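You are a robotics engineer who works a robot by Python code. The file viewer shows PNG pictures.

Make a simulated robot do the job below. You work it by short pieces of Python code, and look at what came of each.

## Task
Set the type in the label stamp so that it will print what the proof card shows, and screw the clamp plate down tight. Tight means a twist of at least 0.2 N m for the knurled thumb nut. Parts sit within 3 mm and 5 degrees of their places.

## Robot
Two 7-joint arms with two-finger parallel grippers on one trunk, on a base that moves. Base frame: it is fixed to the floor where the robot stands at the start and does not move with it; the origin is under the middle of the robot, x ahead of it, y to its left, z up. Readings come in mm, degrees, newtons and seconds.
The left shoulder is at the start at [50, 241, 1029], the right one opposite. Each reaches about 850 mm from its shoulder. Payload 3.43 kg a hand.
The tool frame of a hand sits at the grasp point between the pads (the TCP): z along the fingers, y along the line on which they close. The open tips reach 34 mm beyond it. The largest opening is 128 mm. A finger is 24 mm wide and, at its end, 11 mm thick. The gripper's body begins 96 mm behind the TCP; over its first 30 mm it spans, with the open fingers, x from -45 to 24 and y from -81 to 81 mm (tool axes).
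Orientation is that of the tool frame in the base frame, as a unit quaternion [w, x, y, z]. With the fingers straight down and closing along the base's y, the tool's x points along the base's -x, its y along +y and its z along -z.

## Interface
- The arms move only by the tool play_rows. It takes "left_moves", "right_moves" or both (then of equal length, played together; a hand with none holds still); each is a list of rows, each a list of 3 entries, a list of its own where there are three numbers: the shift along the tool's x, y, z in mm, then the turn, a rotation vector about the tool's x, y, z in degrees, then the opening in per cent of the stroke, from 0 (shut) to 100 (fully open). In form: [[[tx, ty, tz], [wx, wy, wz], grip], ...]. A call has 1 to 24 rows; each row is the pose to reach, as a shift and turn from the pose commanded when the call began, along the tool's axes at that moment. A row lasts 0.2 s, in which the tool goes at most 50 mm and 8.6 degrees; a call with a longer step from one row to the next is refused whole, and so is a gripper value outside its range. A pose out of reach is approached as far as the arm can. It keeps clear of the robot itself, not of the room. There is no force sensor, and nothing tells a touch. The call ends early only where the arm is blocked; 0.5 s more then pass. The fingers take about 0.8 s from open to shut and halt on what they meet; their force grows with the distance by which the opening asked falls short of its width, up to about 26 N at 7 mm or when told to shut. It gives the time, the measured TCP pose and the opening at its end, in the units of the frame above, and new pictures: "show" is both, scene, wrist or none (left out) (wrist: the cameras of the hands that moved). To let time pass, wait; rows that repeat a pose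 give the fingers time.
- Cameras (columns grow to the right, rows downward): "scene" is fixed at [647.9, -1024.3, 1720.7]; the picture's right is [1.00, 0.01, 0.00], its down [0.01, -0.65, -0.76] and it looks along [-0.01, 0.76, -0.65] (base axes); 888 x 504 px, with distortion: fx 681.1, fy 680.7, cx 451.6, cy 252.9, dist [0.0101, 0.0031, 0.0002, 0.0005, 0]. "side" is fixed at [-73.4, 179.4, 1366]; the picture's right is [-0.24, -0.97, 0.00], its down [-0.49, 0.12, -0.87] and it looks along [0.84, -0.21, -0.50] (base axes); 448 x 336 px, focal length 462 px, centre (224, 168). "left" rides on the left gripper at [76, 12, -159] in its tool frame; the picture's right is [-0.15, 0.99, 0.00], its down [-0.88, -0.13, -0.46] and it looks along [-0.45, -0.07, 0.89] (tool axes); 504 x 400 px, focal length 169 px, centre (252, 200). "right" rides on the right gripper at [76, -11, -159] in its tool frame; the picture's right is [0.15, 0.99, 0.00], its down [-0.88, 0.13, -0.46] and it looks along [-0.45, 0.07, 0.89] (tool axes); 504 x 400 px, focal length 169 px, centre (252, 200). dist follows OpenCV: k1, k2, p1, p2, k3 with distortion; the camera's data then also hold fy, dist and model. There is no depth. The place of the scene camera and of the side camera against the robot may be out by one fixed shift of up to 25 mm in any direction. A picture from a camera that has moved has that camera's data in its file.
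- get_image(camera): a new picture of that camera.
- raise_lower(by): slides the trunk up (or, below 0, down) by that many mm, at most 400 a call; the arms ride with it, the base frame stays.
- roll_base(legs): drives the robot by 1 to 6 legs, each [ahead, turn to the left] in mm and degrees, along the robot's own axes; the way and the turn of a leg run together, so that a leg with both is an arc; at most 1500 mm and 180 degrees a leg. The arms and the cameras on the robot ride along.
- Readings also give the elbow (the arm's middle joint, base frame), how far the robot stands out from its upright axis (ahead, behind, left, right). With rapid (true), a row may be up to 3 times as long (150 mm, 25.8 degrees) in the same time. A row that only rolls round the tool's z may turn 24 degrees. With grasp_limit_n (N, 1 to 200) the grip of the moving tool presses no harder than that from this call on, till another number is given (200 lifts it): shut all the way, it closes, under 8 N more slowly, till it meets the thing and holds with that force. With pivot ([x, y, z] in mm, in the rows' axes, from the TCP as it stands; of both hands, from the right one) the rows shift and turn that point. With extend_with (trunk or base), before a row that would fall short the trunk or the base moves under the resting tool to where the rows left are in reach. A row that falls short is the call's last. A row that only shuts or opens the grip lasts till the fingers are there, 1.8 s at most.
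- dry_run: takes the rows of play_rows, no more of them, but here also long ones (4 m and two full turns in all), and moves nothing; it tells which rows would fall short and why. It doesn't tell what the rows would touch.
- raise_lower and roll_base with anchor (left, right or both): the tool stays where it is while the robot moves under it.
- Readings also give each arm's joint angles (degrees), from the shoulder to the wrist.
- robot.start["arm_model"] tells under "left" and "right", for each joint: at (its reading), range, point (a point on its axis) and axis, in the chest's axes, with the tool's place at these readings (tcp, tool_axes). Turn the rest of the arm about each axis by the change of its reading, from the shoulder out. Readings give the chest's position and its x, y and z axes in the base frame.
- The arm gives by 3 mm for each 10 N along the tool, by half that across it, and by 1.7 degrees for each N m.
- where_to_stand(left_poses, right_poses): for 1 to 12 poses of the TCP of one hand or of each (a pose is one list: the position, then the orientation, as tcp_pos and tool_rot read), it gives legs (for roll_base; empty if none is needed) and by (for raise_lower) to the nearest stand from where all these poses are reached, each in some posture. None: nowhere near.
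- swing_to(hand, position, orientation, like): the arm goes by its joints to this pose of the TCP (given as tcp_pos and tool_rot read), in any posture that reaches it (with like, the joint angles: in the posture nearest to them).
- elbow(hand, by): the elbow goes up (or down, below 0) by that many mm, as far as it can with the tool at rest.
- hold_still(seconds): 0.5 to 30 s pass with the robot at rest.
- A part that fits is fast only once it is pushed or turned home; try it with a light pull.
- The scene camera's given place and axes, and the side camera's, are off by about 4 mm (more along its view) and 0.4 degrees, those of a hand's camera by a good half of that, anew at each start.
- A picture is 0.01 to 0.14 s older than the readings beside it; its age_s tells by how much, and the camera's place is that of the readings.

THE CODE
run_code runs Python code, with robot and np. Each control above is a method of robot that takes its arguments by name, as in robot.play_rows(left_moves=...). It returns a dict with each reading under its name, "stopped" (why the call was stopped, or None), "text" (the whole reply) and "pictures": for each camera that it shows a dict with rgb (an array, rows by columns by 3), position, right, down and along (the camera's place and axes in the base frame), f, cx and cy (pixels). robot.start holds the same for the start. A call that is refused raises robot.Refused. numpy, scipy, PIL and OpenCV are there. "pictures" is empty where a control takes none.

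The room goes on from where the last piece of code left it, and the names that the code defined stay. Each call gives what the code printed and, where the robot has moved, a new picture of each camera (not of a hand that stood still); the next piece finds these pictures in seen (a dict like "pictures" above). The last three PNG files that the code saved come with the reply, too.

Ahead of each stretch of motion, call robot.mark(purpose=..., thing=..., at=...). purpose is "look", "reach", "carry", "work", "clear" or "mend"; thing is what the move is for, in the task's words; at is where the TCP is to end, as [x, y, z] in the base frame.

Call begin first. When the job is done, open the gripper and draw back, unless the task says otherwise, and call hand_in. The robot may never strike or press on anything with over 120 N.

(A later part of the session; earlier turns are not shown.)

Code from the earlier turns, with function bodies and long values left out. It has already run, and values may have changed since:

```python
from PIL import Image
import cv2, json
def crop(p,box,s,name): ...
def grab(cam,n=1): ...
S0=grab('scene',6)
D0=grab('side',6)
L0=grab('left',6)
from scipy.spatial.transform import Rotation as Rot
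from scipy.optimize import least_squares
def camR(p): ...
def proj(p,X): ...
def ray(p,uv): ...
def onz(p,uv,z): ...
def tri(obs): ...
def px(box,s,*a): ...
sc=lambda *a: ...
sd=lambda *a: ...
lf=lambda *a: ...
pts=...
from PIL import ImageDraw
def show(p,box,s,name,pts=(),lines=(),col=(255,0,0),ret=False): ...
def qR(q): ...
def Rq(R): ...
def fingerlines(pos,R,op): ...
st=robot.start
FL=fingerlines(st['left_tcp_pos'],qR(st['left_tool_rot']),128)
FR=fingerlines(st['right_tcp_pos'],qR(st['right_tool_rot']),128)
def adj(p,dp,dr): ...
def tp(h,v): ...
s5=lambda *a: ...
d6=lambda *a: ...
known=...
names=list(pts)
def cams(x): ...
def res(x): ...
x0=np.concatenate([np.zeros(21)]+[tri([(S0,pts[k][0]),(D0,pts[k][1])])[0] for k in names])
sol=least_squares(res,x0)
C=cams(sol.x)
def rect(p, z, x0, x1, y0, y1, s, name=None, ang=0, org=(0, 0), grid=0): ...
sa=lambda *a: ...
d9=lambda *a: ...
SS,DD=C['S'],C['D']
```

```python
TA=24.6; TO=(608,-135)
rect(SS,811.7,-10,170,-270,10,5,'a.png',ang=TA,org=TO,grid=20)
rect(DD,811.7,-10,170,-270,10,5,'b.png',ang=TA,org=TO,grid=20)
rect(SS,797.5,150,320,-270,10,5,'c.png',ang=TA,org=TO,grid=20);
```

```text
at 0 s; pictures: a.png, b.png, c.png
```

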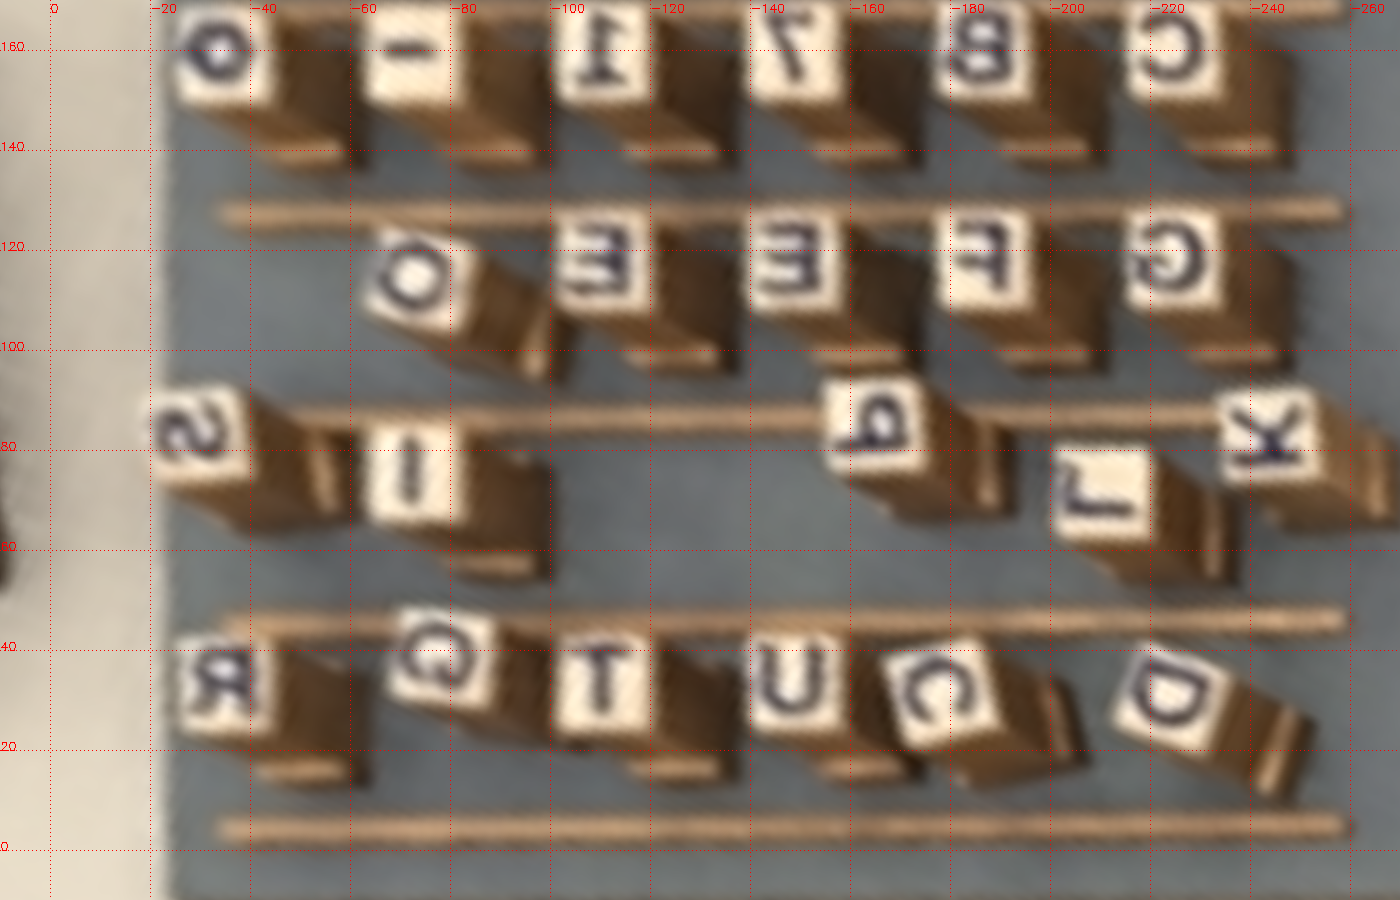

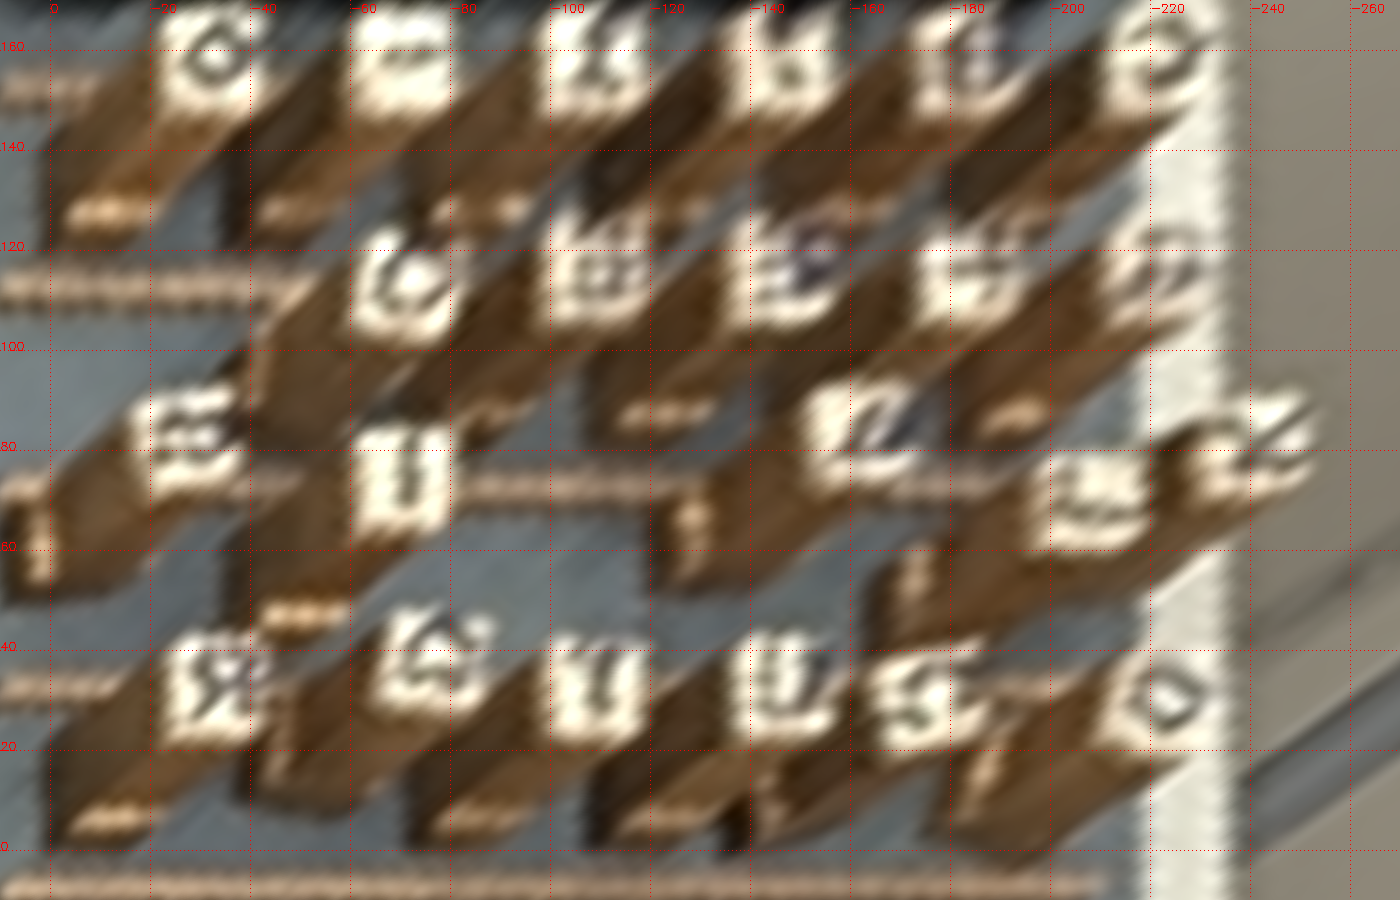

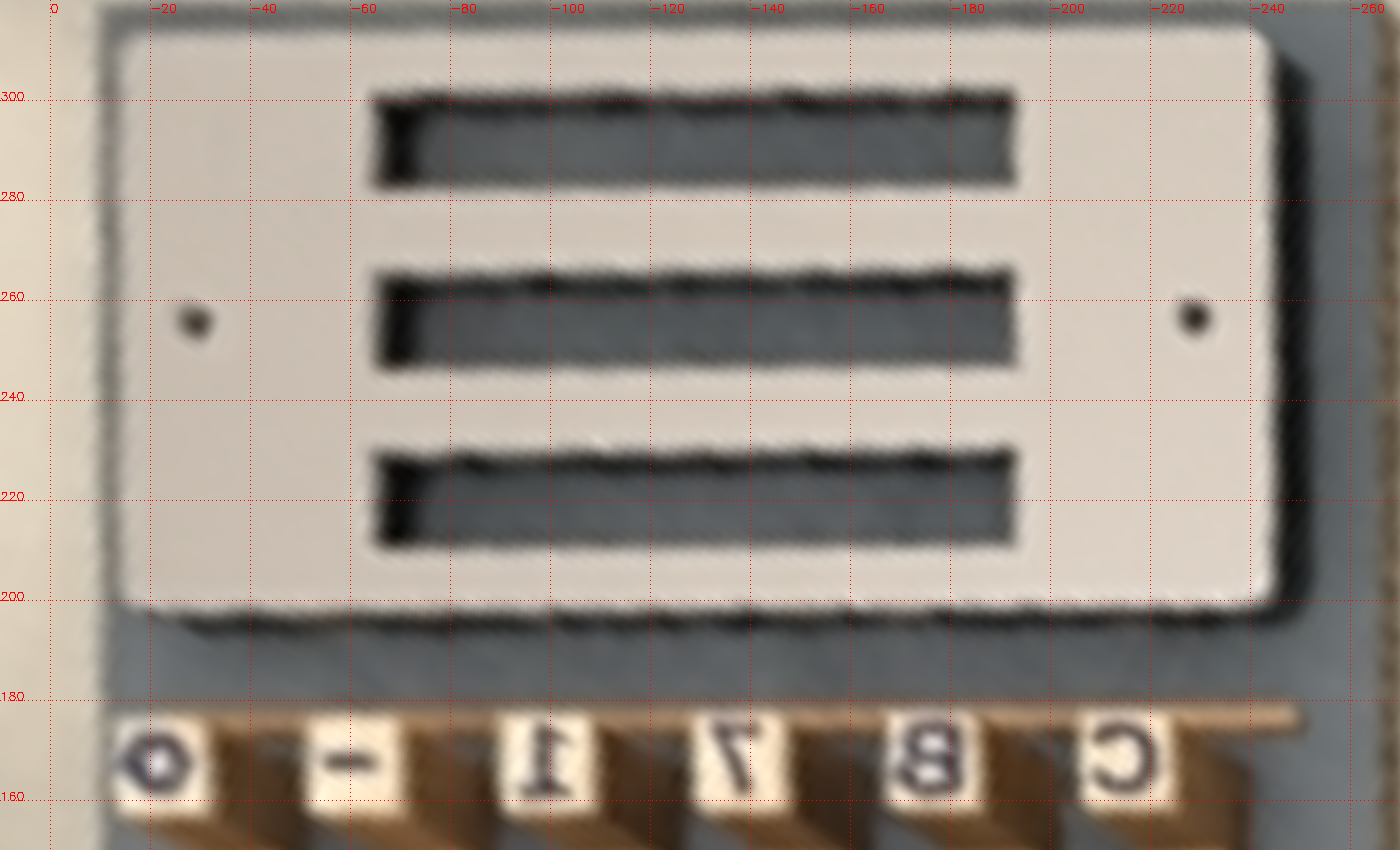

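```python
R0=grab('right',3)
crop(S0,(0,250,330,504),4,'a.png')
crop(R0,(220,0,504,230),4,'b.png')
crop(L0,(100,0,330,120),5,'c.png')
def T2B(x,y): 
    c,s=np.cos(np.radians(TA)),np.sin(np.radians(TA)); return np.array([TO[0]+c*x-s*y,TO[1]+s*x+c*y])
def B2T(P):
    c,s=np.cos(np.radians(TA)),np.sin(np.radians(TA)); d=np.asarray(P)[:2]-np.array(TO); return np.array([c*d[0]+s*d[1],-s*d[0]+c*d[1]])
for n,uv in [('front corner',(487,455)),('far front corner',(273,70)),('back corner',(770,341)),('card L',(538,214)),('card R',(658,338))]:
    X=onz(SS,uv,781); print(n,X,B2T(X))
X=onz(SS,sc(1023,103),790.5); print('nut2',X,B2T(X), tri([(SS,sc(1023,103)),(DD,(98.5,197.3))]))
print('card top',tri([(SS,px((520,80),4,972,488)),(DD,d6(990,77))]),tri([(SS,px((520,80),4,359,51)),(DD,d6(112,260))]))
```

```text
front corner [ 702.88 -413.48  781.  ] [ -29.65 -292.7 ]
far front corner [ 97.03 903.79 781.  ] [ -32.16 1157.21]
back corner [1221.79 -171.86  781.  ] [ 542.74 -289.02]
card L [835.17 200.51 781.  ] [346.22 210.5 ]
card R [1021.16 -167.27  781.  ] [ 362.23 -201.33]
nut2 [812.43 260.27 790.5 ] [350.42 274.3 ] (array([812.38, 261.44, 789.1 ]), [0.5, 0.5])
card top (array([1151.8 , -107.43, 1043.26]), [1.4, 1.4]) (array([ 965.52,  268.34, 1043.01]), [0.4, 0.4])
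at 0 s; pictures: a.png, b.png, c.png
```

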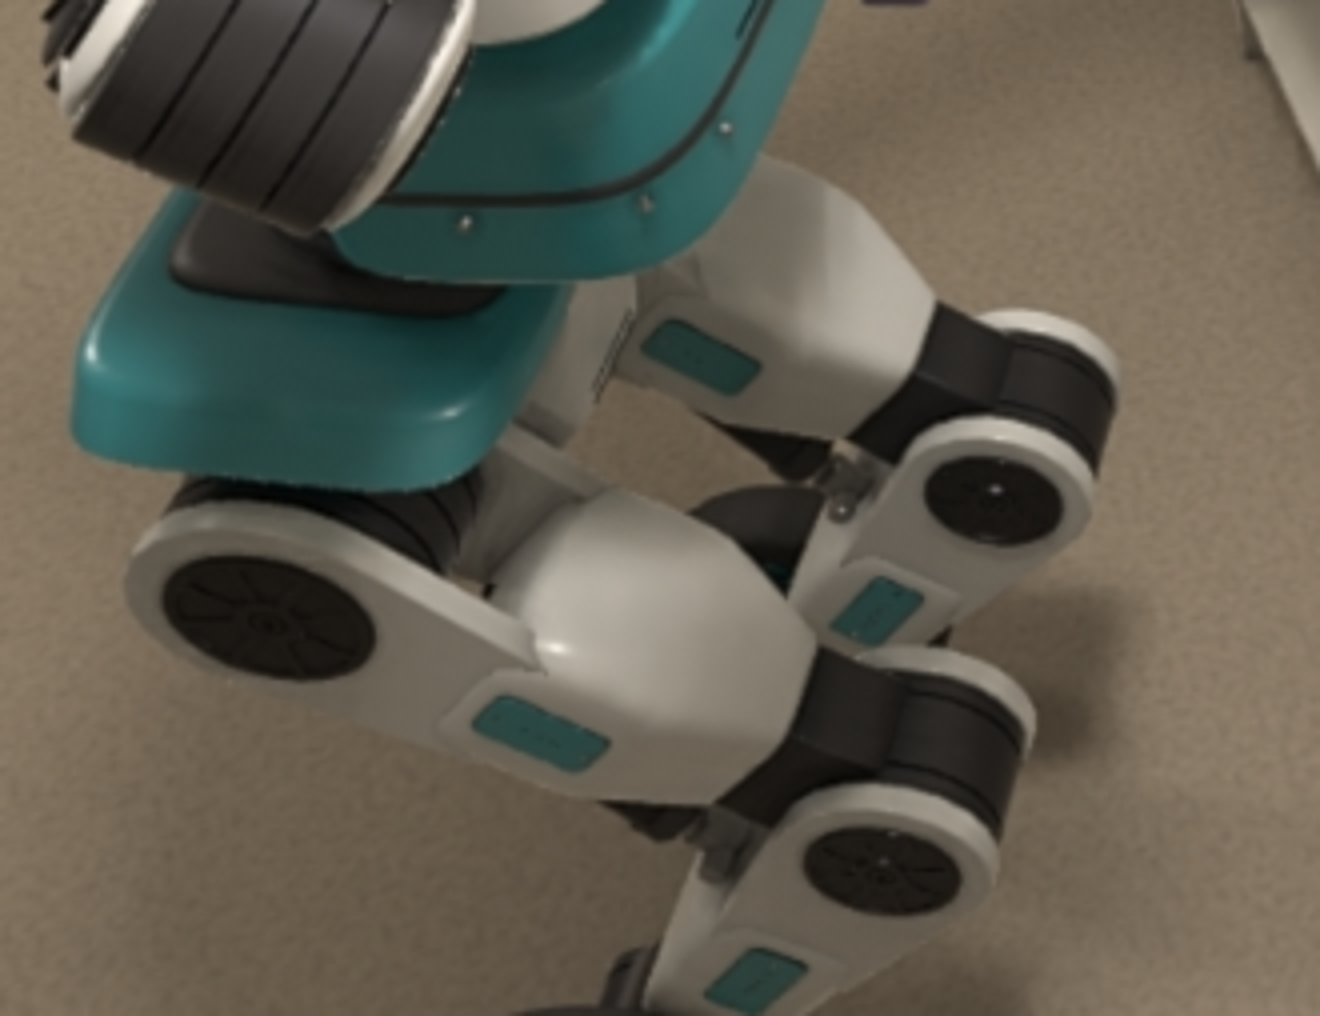

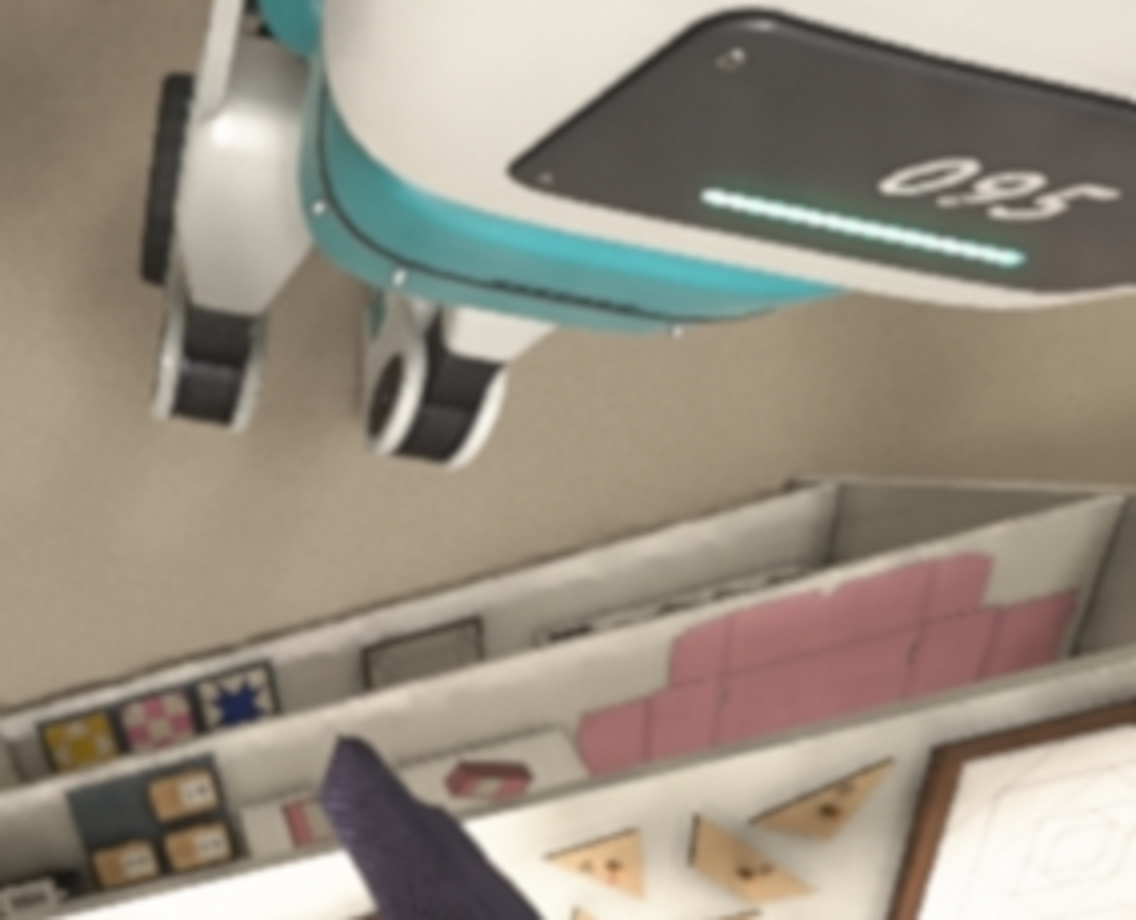

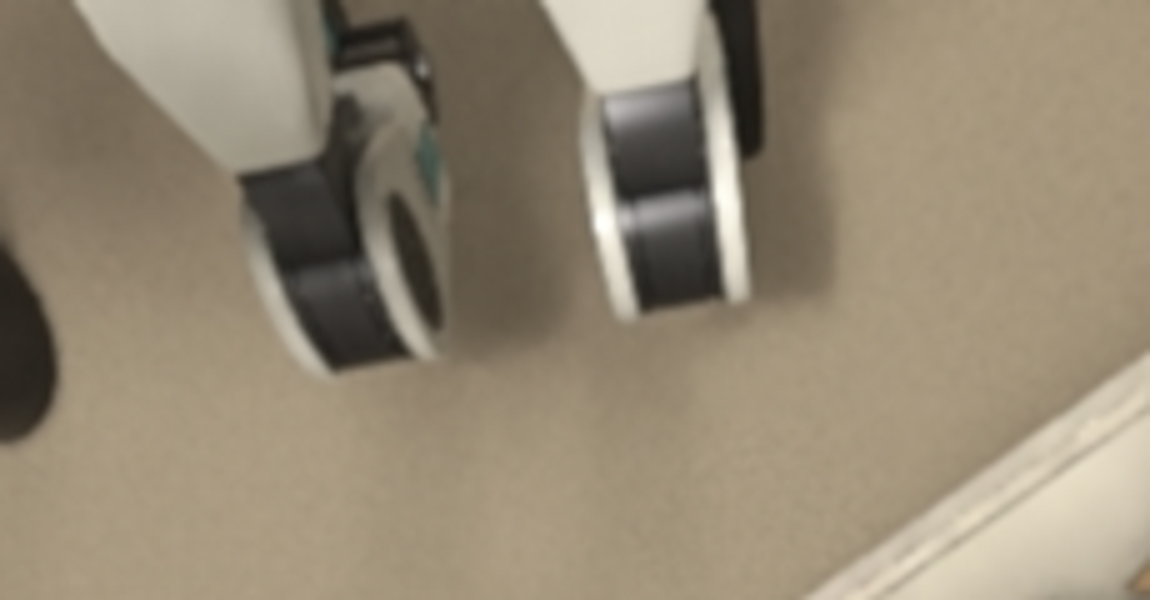

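```python
print('left knee inner hub',tri([(SS,(248.7,374.2)),(R0,(317,100.5))]))
X,_=tri([(SS,(248.7,374.2)),(R0,(317,100.5))])
print(onz(R0,(220+420/4,464/4),X[2]), onz(L0,(100+680/5,312/5),X[2]),onz(R0,(220+200/4,425/4),X[2]))
print('belly',tri([(SS,(726/4,250+127/4)),(R0,(220+400/4,276/4))]), tri([(SS,(645/4,250+204/4)),(R0,(220+320/4,207/4))]))
AM=st['arm_model']
def fk(h,q):
    m=AM[h]; T=np.eye(4); pts_=[]
    for i in range(7):
        a=np.array(m['axis'][i]); a=a/np.linalg.norm(a); p=np.array(m['point'][i])
        pts_.append(T[:3,:3]@p+T[:3,3])
        R=Rot.from_rotvec(a*np.radians(q[i]-m['at'][i])).as_matrix()
        A=np.eye(4);A[:3,:3]=R;A[:3,3]=p-R@p;T=T@A
    return T[:3,:3]@np.array(m['tcp'])+T[:3,3], T[:3,:3]@np.array(m['tool_axes']).T, np.array(pts_)
def Rdown(yaw):  # yaw 0: tool x=-X, y=+Y
    return Rot.from_euler('z',yaw,degrees=True).as_matrix()@np.diag([-1.,1,-1])
def ik(h,p,R,q0,w=0.02):
    lo,hi=np.array(AM[h]['range']).T
    def r(q):
        a,B,_=fk(h,q); return np.concatenate([a-p,Rot.from_matrix(B@R.T).as_rotvec()*300,w*(q-q0)])
    s=least_squares(r,np.clip(q0,lo+.01,hi-.01),bounds=(lo,hi)); return s.x,np.linalg.norm(s.fun[:6])
for h in('left','right'):
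    q=np.array(AM[h]['at']); sg=1 if h=='left' else -1
    for p in [(400,sg*240,-194),(500,sg*100,-194),(550,sg*240,-194),(600,sg*240,-194),(630,sg*240,-194),(450,sg*-50,-194),(450,sg*450,-194)]:
        qq,e=ik(h,np.array(p,float),Rdown(0),q); print(h,p,qq.round(0),round(e,1),fk(h,qq)[2][3])
```

```text
left knee inner hub (array([142.09,  80.72, 364.5 ]), [5.3, 5.3])
[202.46 141.27 364.5 ] [201.54 126.63 364.5 ] [ 200.33 -125.21  364.5 ]
belly (array([139.  , -78.15, 828.29]), [1.9, 1.9]) (array([ 116.45, -125.83,  824.37]), [2.4, 2.4])
left (400, 240, -194) [ 101.   57.  -95.  117.  -83.   91. -120.] 0.0 [232.79 489.89  34.56]
left (500, 100, -194) [  98.   25.  -94.   86.  -82.   90. -119.] 0.0 [336.98 352.76  40.98]
left (550, 240, -194) [  98.   38.  -96.   77.  -83.   91. -141.] 0.0 [305.23 414.65  35.28]
left (600, 240, -194) [  97.   29.  -96.   59.  -83.   91. -150.] 0.0 [329.77 371.8   33.91]
left (630, 240, -194) [  97.   21.  -97.   43.  -83.   91. -158.] 0.0 [344.61 334.41  31.64]
left (450, -50, -194) [  99.    3.  -94.   79.  -80.   88. -104.] 0.0 [356.9  235.95  47.89]
left (450, 450, -194) [ 103.   72.  -99.   92.  -86.   93. -161.] 0.0 [160.87 530.43  22.3 ]
right (400, -240, -194) [ 108.   56. -103.  117.  -80.   87. -121.] 0.0 [ 230.62 -488.1    53.81]
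right (500, -100, -194) [ 104.   24. -102.   86.  -77.   84. -120.] 0.0 [ 333.52 -349.13   66.68]
right (550, -240, -194) [ 104.   37. -104.   77.  -78.   87. -141.] 0.0 [ 303.56 -411.63   56.06]
right (600, -240, -194) [ 101.   28. -105.   59.  -76.   87. -151.] 0.0 [ 328.49 -368.81   51.38]
right (630, -240, -194) [ 100.   21. -106.   43.  -75.   88. -159.] 0.0 [ 343.68 -331.78   45.03]
right (450, 50, -194) [ 105.    2. -102.   79.  -73.   82. -106.] 0.0 [ 350.87 -231.73   76.61]
right (450, -450, -194) [ 110.   72. -107.   92.  -84.   91. -161.] 0.0 [ 160.22 -529.67   33.43]
at 0 s; pictures: none, as the robot has not moved
```

```python
for z in (0,300): print('bin',onz(R0,(135,35),z))
for n,uv,z in [('bottom shelf',(220+400/4,600/4),60),('mid shelf',(220+400/4,692/4),400),('top',(220+600/4,790/4),781)]:
    print(n,B2T(onz(R0,uv,z)))
def drive(legs,x=0,y=0,h=0,n=10):
    out=[]
    for a,t in legs:
        for i in range(n):
            hm=np.radians(h+t/n/2); x+=a/n*np.cos(hm); y+=a/n*np.sin(hm); h+=t/n; out.append((x,y,h))
    return np.array(out)
goal=T2B(-275,155); print(goal)
def mk(v): return [[70,v[0]],[v[1],0],[90,TA-v[0]],[30,0]]
s=least_squares(lambda v:drive(mk(v))[-1,:2]-goal,[-30,100]); legs=mk(s.x); print(legs)
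tr=drive(legs); mx=-1e9
for x,y,h in tr:
    Rz=Rot.from_euler('z',h,degrees=True).as_matrix()[:2,:2]
    mx=max(mx,*[B2T(np.array([x,y])+Rz@np.array(k))[0] for k in [(205,142),(205,-142),(110,230),(110,-230)]])
print('nearest knee local x',mx)
def pose(x,y,z,yaw): return [*map(float,T2B(x,y)),z]+Rq(Rdown(TA+yaw))
print(robot.where_to_stand(right_poses=[pose(30,-224,834,0),pose(159,-225,834,-90),pose(106,218,850,-80),pose(256,-129,824,-90)],left_poses=[pose(350,274,818,90),pose(90,262,850,90)])['text'])
```

```text
bin [ -49.68 -905.47    0.  ]
bin [  19.56 -738.93  300.  ]
bottom shelf [-12.21 479.71]
mid shelf [  8.83 356.65]
top [-29.07 382.03]
[ 293.44 -108.55]
[[70, np.float64(-37.5788222694431)], [np.float64(146.26657438089168), 0], [90, np.float64(62.1788222694431)], [30, 0]]
nearest knee local x -70.00000000000023
legs: None
by: None
at 0 s; pictures: scene, side
```

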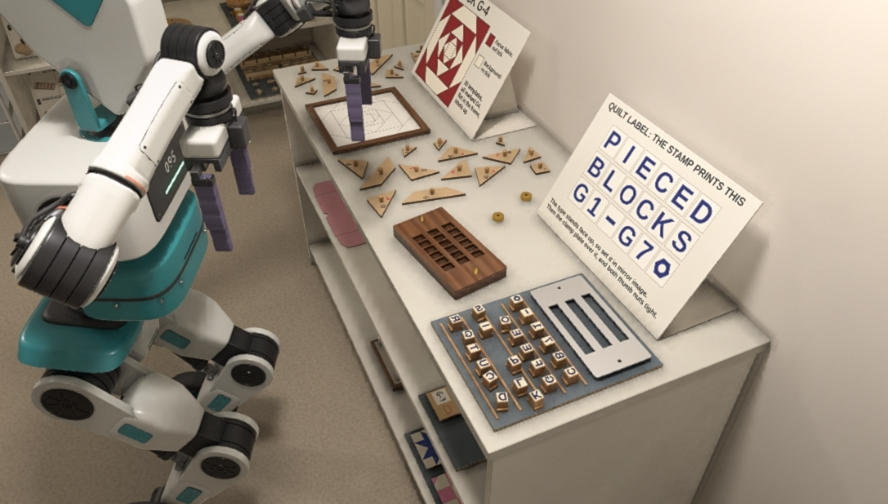

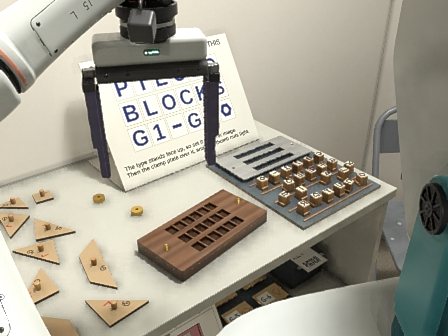

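```python
def wts(**k):
    r=robot.where_to_stand(**k)
    if r.get('legs') is None: return None
    e=drive(r['legs'])[-1] if len(r['legs']) else np.zeros(3)
    return r['legs'],r['by'],B2T(e[:2]),e[2]-TA
RP=[pose(30,-224,834,0),pose(159,-225,834,-90),pose(106,218,850,-80)]
print(wts(right_poses=RP))
print(wts(right_poses=RP+[pose(256,-129,824,-90)]))
print(wts(left_poses=[pose(350,274,818,90)]))
print(wts(left_poses=[pose(350,274,818,90),pose(90,262,850,90)]))
print(wts(right_poses=RP+[pose(256,-129,824,-90)],left_poses=[pose(257,232,818,90),pose(90,262,850,90)]))
print(wts(right_poses=RP,left_poses=[pose(350,274,818,90),pose(90,262,850,90)]))
```

```text
([[0.0, -18.4], [237.2, 0.0], [0.0, 48.4]], 0.0, array([-323.14,  214.08]), np.float64(5.399999999999999))
([[0.0, -18.4], [237.2, 0.0], [0.0, 48.4]], 0.0, array([-323.14,  214.08]), np.float64(5.399999999999999))
([[0.0, -18.4], [237.2, 0.0], [0.0, 3.4]], 0.0, array([-323.14,  214.08]), np.float64(-39.6))
([[0.0, -18.4], [237.2, 0.0], [0.0, 3.4]], 0.0, array([-323.14,  214.08]), np.float64(-39.6))
([[0.0, -36.9], [375.0, 0.0], [0.0, 66.9]], 100.0, array([-317.68,   46.29]), np.float64(5.400000000000009))
None
at 0 s; pictures: scene, side
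```

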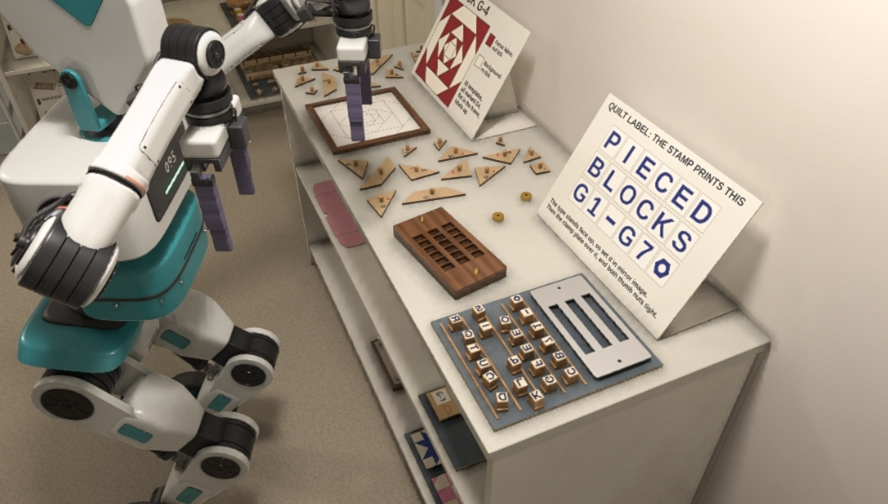

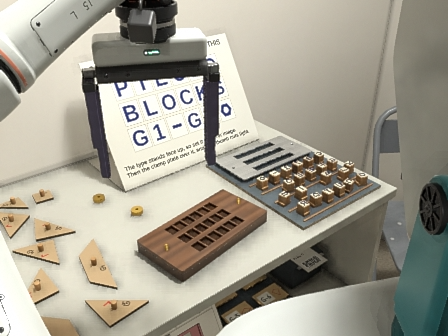

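```python
goal=T2B(-280,155)
s=least_squares(lambda v:drive(mk(v))[-1,:2]-goal,[-30,100]); legs=[[round(float(a),1),round(float(b),1)] for a,b in mk(s.x)]; print(legs)
robot.mark(purpose='reach',thing='type in the tray',at=[*map(float,T2B(38,-38)),1103.])
r=robot.roll_base(legs=legs); print(r['text'])
print(B2T(r['robot x, y, heading'][:2]))
```

```text
[[70.0, -38.7], [143.5, 0.0], [90.0, 63.3], [30.0, 0.0]]
time: 8.1
left_tcp_pos: [635.0, 216.7, 1076.3]
left_tool_rot: [0.0, -0.213, 0.977, 0.0]
left_opening: 127.9
left_joint angles: [120.6, 25.6, -84.3, 72.9, -67.3, 115.2, -126.1]
left_elbow: [393.4, 331.9, 1177.8]
right_tcp_pos: [640.4, -160.8, 1102.2]
right_tool_rot: [0.0, -0.213, 0.977, 0.0]
right_opening: 128.1
right_joint angles: [134.6, 43.5, -84.3, 102.7, -46.9, 115.2, -109.0]
right_elbow: [651.2, -424.6, 1198.5]
trunk travel left (down, up): [-200.0, 201.0]
robot x, y, heading: [267.2, -114.8, 24.9]
stands out: [518.0, 280.0, 423.0, 503.0]
chest position: [270.1, -117.0, 1029.2]
chest axes: [[0.9092, 0.4163, 0.0], [-0.4163, 0.9092, 0.0], [0.0, 0.0, 1.0]]
stopped in leg 4: the robot was blocked (the scanner: something stands in the base's way); the commanded pose is now the measured one
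[-301.46  160.24]
at 8 s; pictures: scene, right, left, side
```

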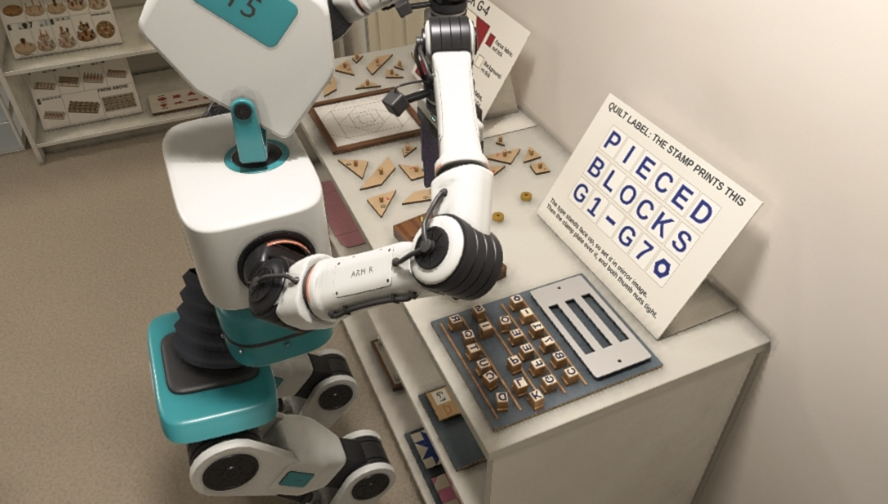

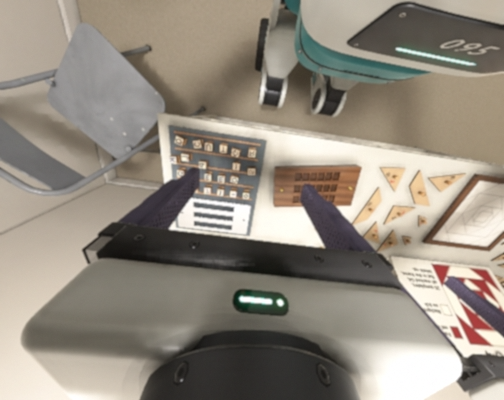

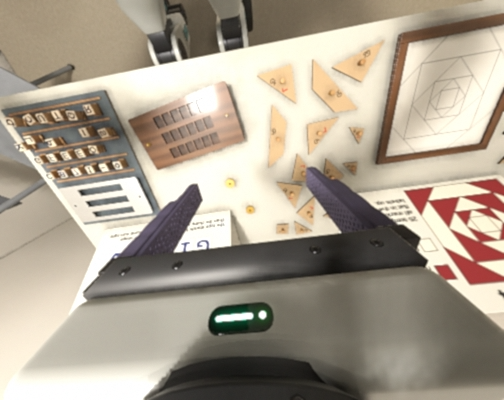

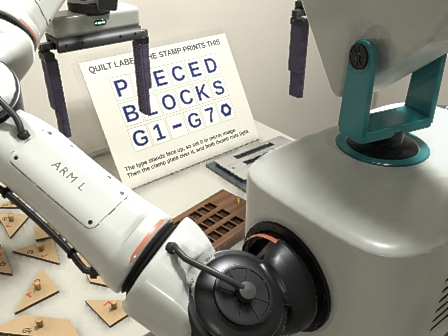

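```python
RT=Rot.from_euler('z',TA,degrees=True).as_matrix(); OT=np.array([TO[0],TO[1],0.])
toT=lambda P:(np.asarray(P,float)-OT)@RT
toB=lambda P:np.asarray(P,float)@RT.T+OT
def camT(p):
    q=dict(p); q['position']=toT(p['position'])
    for k in('right','down','along'): q[k]=np.asarray(p[k])@RT
    return q
def meas(r,h): return toT(r[h+'_tcp_pos']), RT.T@qR(r[h+'_tool_rot'])
def yawof(R): return np.degrees(np.arctan2(-R[1,0],-R[0,0]))
def tilt(R): return np.degrees(R[:2,2])
last=r
CMD={h:dict(p=meas(r,h)[0],R=meas(r,h)[1],g=128.) for h in('left','right')}
for h in CMD: print(h,CMD[h]['p'],yawof(CMD[h]['R']),tilt(CMD[h]['R']))
LOG=[]
def torows(h,poses):
    c=CMD[h]; rows=[]; prev=np.zeros(3)
    for p,R,g in poses:
        w=np.degrees(Rot.from_matrix(c['R'].T@R).as_rotvec()); n=np.linalg.norm(w)
        if n>1e-6:
            w2=w*(1-360/n)
            if np.linalg.norm(w2-prev)<np.linalg.norm(w-prev): w=w2
        prev=w
        rows.append([[float(v) for v in c['R'].T@(np.asarray(p)-c['p'])],[float(v) for v in w],float(np.clip(g/128*100,0,100))])
    return rows
def play(right=None,left=None,quiet=False,**k):
    global last
    P={h:list(v) for h,v in(('right',right),('left',left)) if v is not None}
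    n=max(len(v) for v in P.values())
    for v in P.values(): v+= [v[-1]]*(n-len(v))
    for i in range(0,n,24):
        r=robot.play_rows(**{h+'_moves':torows(h,v[i:i+24]) for h,v in P.items()},**k); last=r
        for h,v in P.items():
            p,R,g=v[i:i+24][-1]; CMD[h]=dict(p=np.array(p,float),R=R,g=g)
        if r['stopped']:
            print('STOPPED',r['stopped']); print(r['text'])
            if 'measured one' in r['text']:
                for h in P: CMD[h]['p'],CMD[h]['R']=meas(r,h)
            raise RuntimeError('stopped')
    for h in P:
        p,R=meas(r,h); LOG.append((h,dict(CMD[h]),p,R,r[h+'_joint angles']))
        if not quiet: print('t%.1f'%r['time'],h,'cmd',CMD[h]['p'],'%.1f'%yawof(CMD[h]['R']),'err',p-CMD[h]['p'],np.degrees(Rot.from_matrix(R@CMD[h]['R'].T).as_rotvec()),'open',r[h+'_opening'],'q',np.round(r[h+'_joint angles']).astype(int))
    return r
def dry(h,poses):
    return robot.dry_run(**{h+'_moves':torows(h,poses)})['text']
def line(h,p,R,g,n,ease=True):
    c=CMD[h]; w=Rot.from_matrix(R@c['R'].T).as_rotvec(); out=[]
    for i in range(1,n+1):
        t=i/n
        if ease: t=.5*t+.5*(3*t*t-2*t**3)
        out.append((c['p']+(np.asarray(p)-c['p'])*t,Rot.from_rotvec(w*t).as_matrix()@c['R'],c['g']+(g-c['g'])*t))
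    return out
def maxstep(h,poses):
    P=[CMD[h]['p']]+[a[0] for a in poses]; R=[CMD[h]['R']]+[a[1] for a in poses]
    return max(np.linalg.norm(P[i+1]-P[i]) for i in range(len(poses))),max(np.degrees(Rot.from_matrix(R[i+1]@R[i].T).magnitude()) for i in range(len(poses)))
pr=line('right',(31,-178,885),Rdown(-75),26,12); pl=line('left',(170,480,1000),Rdown(0),128,8)
print(maxstep('right',pr),dry('right',pr)); print(dry('left',pl))
for p,y in [((30,-224,834),0),((30,-224,834),20),((159,-225,834),-90),((142,218,850),-80),((70,218,850),-80),((70,110,850),10),((256,-129,824),-90)]:
    print(p,y,dry('right',pr+[(np.array(p),Rdown(y),26)]))
```

```text
left [ 170.96  308.54 1076.3 ] -0.0022896602436772127 [0. 0.]
right [  18.72  -36.95 1102.2 ] -0.0022896602436772127 [0. 0.]
(np.float64(26.85765376281425), np.float64(7.768860040981707)) every row is in reach
every row is in reach
(30, -224, 834) 0 every row is in reach
(30, -224, 834) 20 every row is in reach
(159, -225, 834) -90 every row is in reach
(142, 218, 850) -80 right hand would fall short: row 13 (row 13: the arm would meet the other arm; short by 24.0 mm and 0.0 degrees; the last pose is in reach with the trunk moved by 100.0 mm; with extend_with the robot looks for a place from which the rows are in reach)
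(70, 218, 850) -80 every row is in reach
(70, 110, 850) 10 every row is in reach
(256, -129, 824) -90 every row is in reach
at 8 s; pictures: scene, side
```

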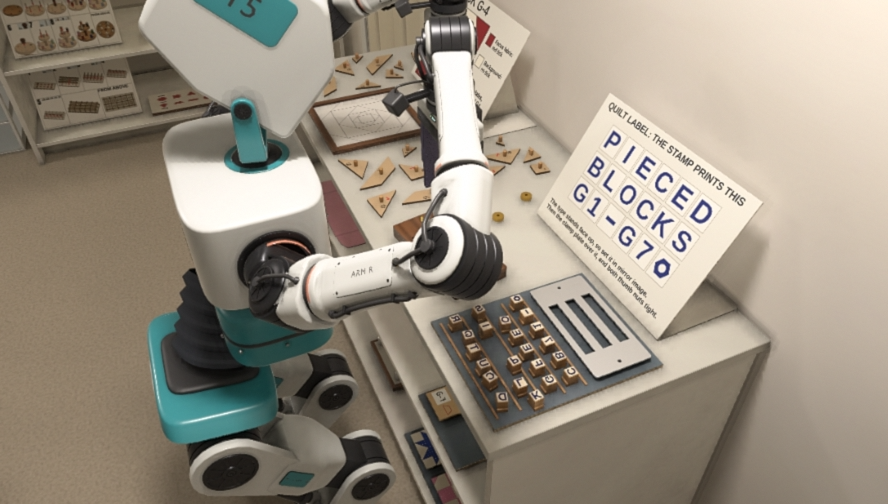

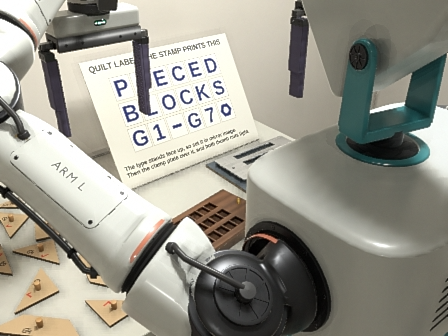

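```python
R1=camT(grab('right',2)); L1=camT(grab('left',2))
def mark(purpose,thing,p): robot.mark(purpose=purpose,thing=thing,at=[round(float(v),1) for v in toB(p)])
mark('reach','type C',(31,-178,834))
r=play(right=pr,left=pl)
PICS=[]
def shot(h='right',n=3,tag=''):
    p=camT(grab(h,n)); del p['all']; p['cmd']=dict(CMD[h]); p['hand']=h; p['tag']=tag; p['meas']=meas(last,h); PICS.append(p); return p
p=shot(tag='look C')
crop(p,(60,20,460,260),3.5,'a.png')
```

```text
t11.0 right cmd [  31. -178.  885.] -75.0 err [ 0.86 -0.57  1.4 ] [ 0.18  0.15 -0.17] open 26.0 q [ 130   78 -114  126  -74   98  -58]
t11.0 left cmd [ 170.  480. 1000.] 0.0 err [ 0.14 -0.28  0.4 ] [ 0.  0. -0.] open 127.9 q [ 124   51 -102   85  -70  107 -145]
at 11 s; pictures: scene, right, left, side, a.png
```

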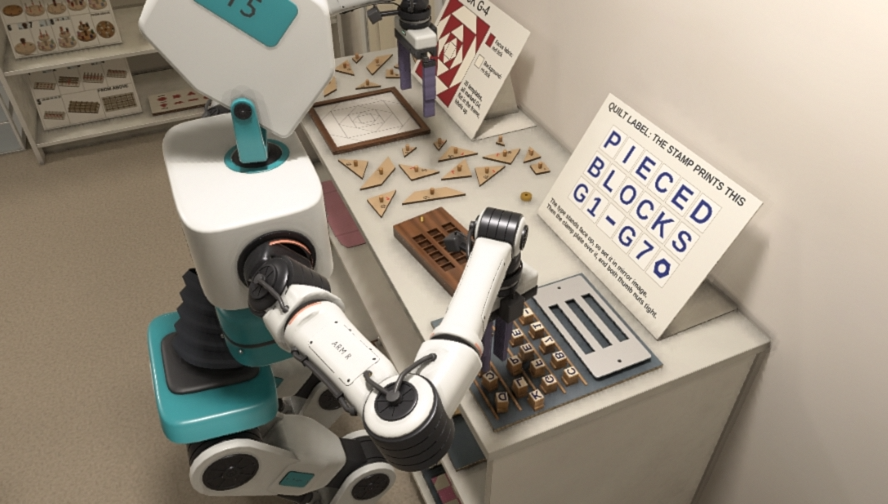

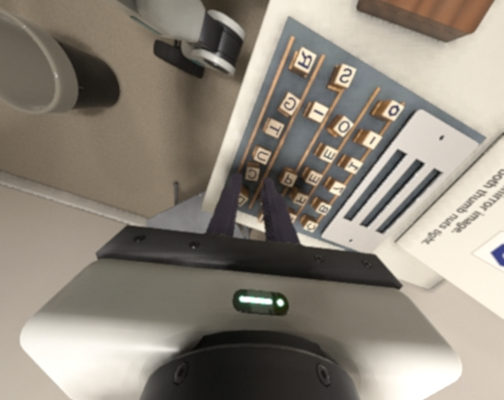

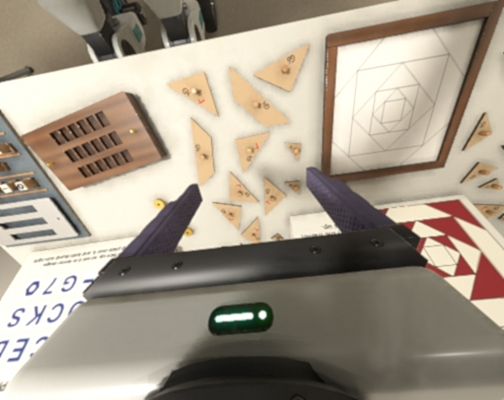

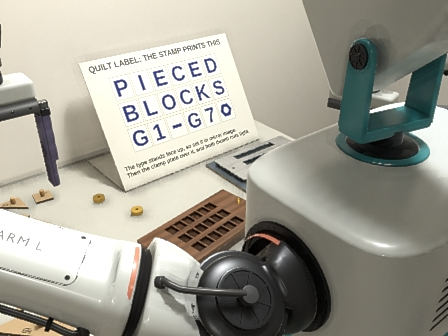

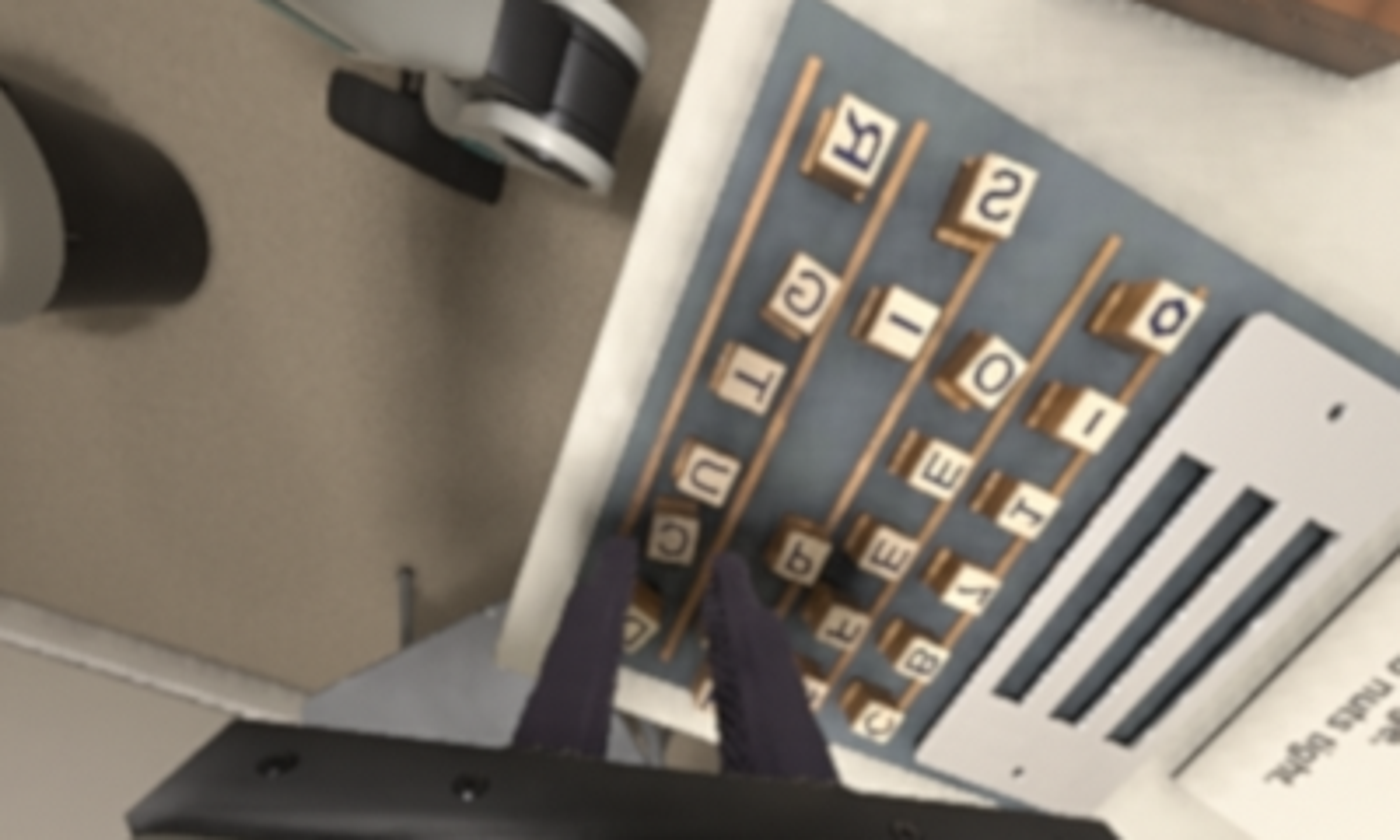

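```python
def mount(p,pos,R): return R.T@(p['position']-pos), camR(p)@R
print(mount(p,p['cmd']['p'],p['cmd']['R'])); print(mount(p,*p['meas']))
print(mount(robot.start['pictures']['right'],np.array(st['right_tcp_pos']),qR(st['right_tool_rot'])))
print(mount(R1,np.array([18.72,-36.95,1102.2]),Rdown(0)))
ST=camT(SS); DT=camT(DD)
rect(p,811.7,0,180,-250,-10,5.5,'a.png',grid=20);
```

```text
(array([  74.38,  -12.03, -161.4 ]), array([[ 0.14,  0.99,  0.  ],
       [-0.88,  0.13, -0.45],
       [-0.45,  0.06,  0.89]]))
(array([  75.69,  -13.21, -159.7 ]), array([[ 0.15,  0.99,  0.  ],
       [-0.88,  0.13, -0.46],
       [-0.45,  0.07,  0.89]]))
(array([  76.42,  -11.96, -158.48]), array([[ 0.14,  0.99, -0.  ],
       [-0.88,  0.12, -0.46],
       [-0.45,  0.07,  0.89]]))
(array([  77.23,  -11.82, -160.2 ]), array([[ 0.15,  0.99, -0.  ],
       [-0.88,  0.13, -0.45],
       [-0.45,  0.07,  0.89]]))
Traceback (most recent call last):
  File "code15", line 7, in <module>
    rect(p,811.7,0,180,-250,-10,5.5,'a.png',grid=20);
    ~~~~^^^^^^^^^^^^^^^^^^^^^^^^^^^^^^^^^^^^^^^^^^^^
  File "code5", line 33, in rect
    v=int((x1-g)*s); im[v,::4]=(255,0,0); cv2.putText(im,'%d'%g,(0,v),0,.4,(255,0,0))
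                     ~~^^^^^^^
IndexError: index 990 is out of bounds for axis 0 with size 990
at 11 s; pictures: none, as the robot has not moved
```

```python
def rect(p,z,x0,x1,y0,y1,s,name=None,ang=0,org=(0,0),grid=0,marks=()):
    nx=int(round((x1-x0)*s)); ny=int(round((y1-y0)*s))
    ys=y1-(np.arange(ny)+.5)/s; xs=x1-(np.arange(nx)+.5)/s
    Y,X=np.meshgrid(ys,xs); c,sn=np.cos(np.radians(ang)),np.sin(np.radians(ang))
    W=np.stack([org[0]+c*X-sn*Y,org[1]+sn*X+c*Y,np.full_like(X,z)],-1)
    uv=proj(p,W).astype(np.float32)-.5
    im=cv2.remap(p['rgb'],uv[...,0],uv[...,1],cv2.INTER_CUBIC).copy()
    if grid:
        for g in np.arange(np.ceil(x0/grid)*grid,x1,grid):
            v=min(int((x1-g)*s),nx-1); im[v,::4]=(255,0,0); cv2.putText(im,'%d'%g,(0,v),0,.4,(255,0,0))
        for g in np.arange(np.ceil(y0/grid)*grid,y1,grid):
            u=min(int((y1-g)*s),ny-1); im[::4,u]=(255,0,0); cv2.putText(im,'%d'%g,(u,12),0,.4,(255,0,0))
    for L in marks:
        L=np.asarray(L,float)[:,:2]-np.array(org); lx=c*L[:,0]+sn*L[:,1]; ly=-sn*L[:,0]+c*L[:,1]
        cv2.polylines(im,[np.round(np.stack([(y1-ly)*s-.5,(x1-lx)*s-.5],-1)*16).astype(np.int32)],True,(0,255,0),1,cv2.LINE_AA,4)
    if name: Image.fromarray(im).save(name)
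    return im
rect(p,811.7,0,180,-250,-10,5.5,'a.png',grid=20);
```

```text
at 11 s; pictures: a.png
```

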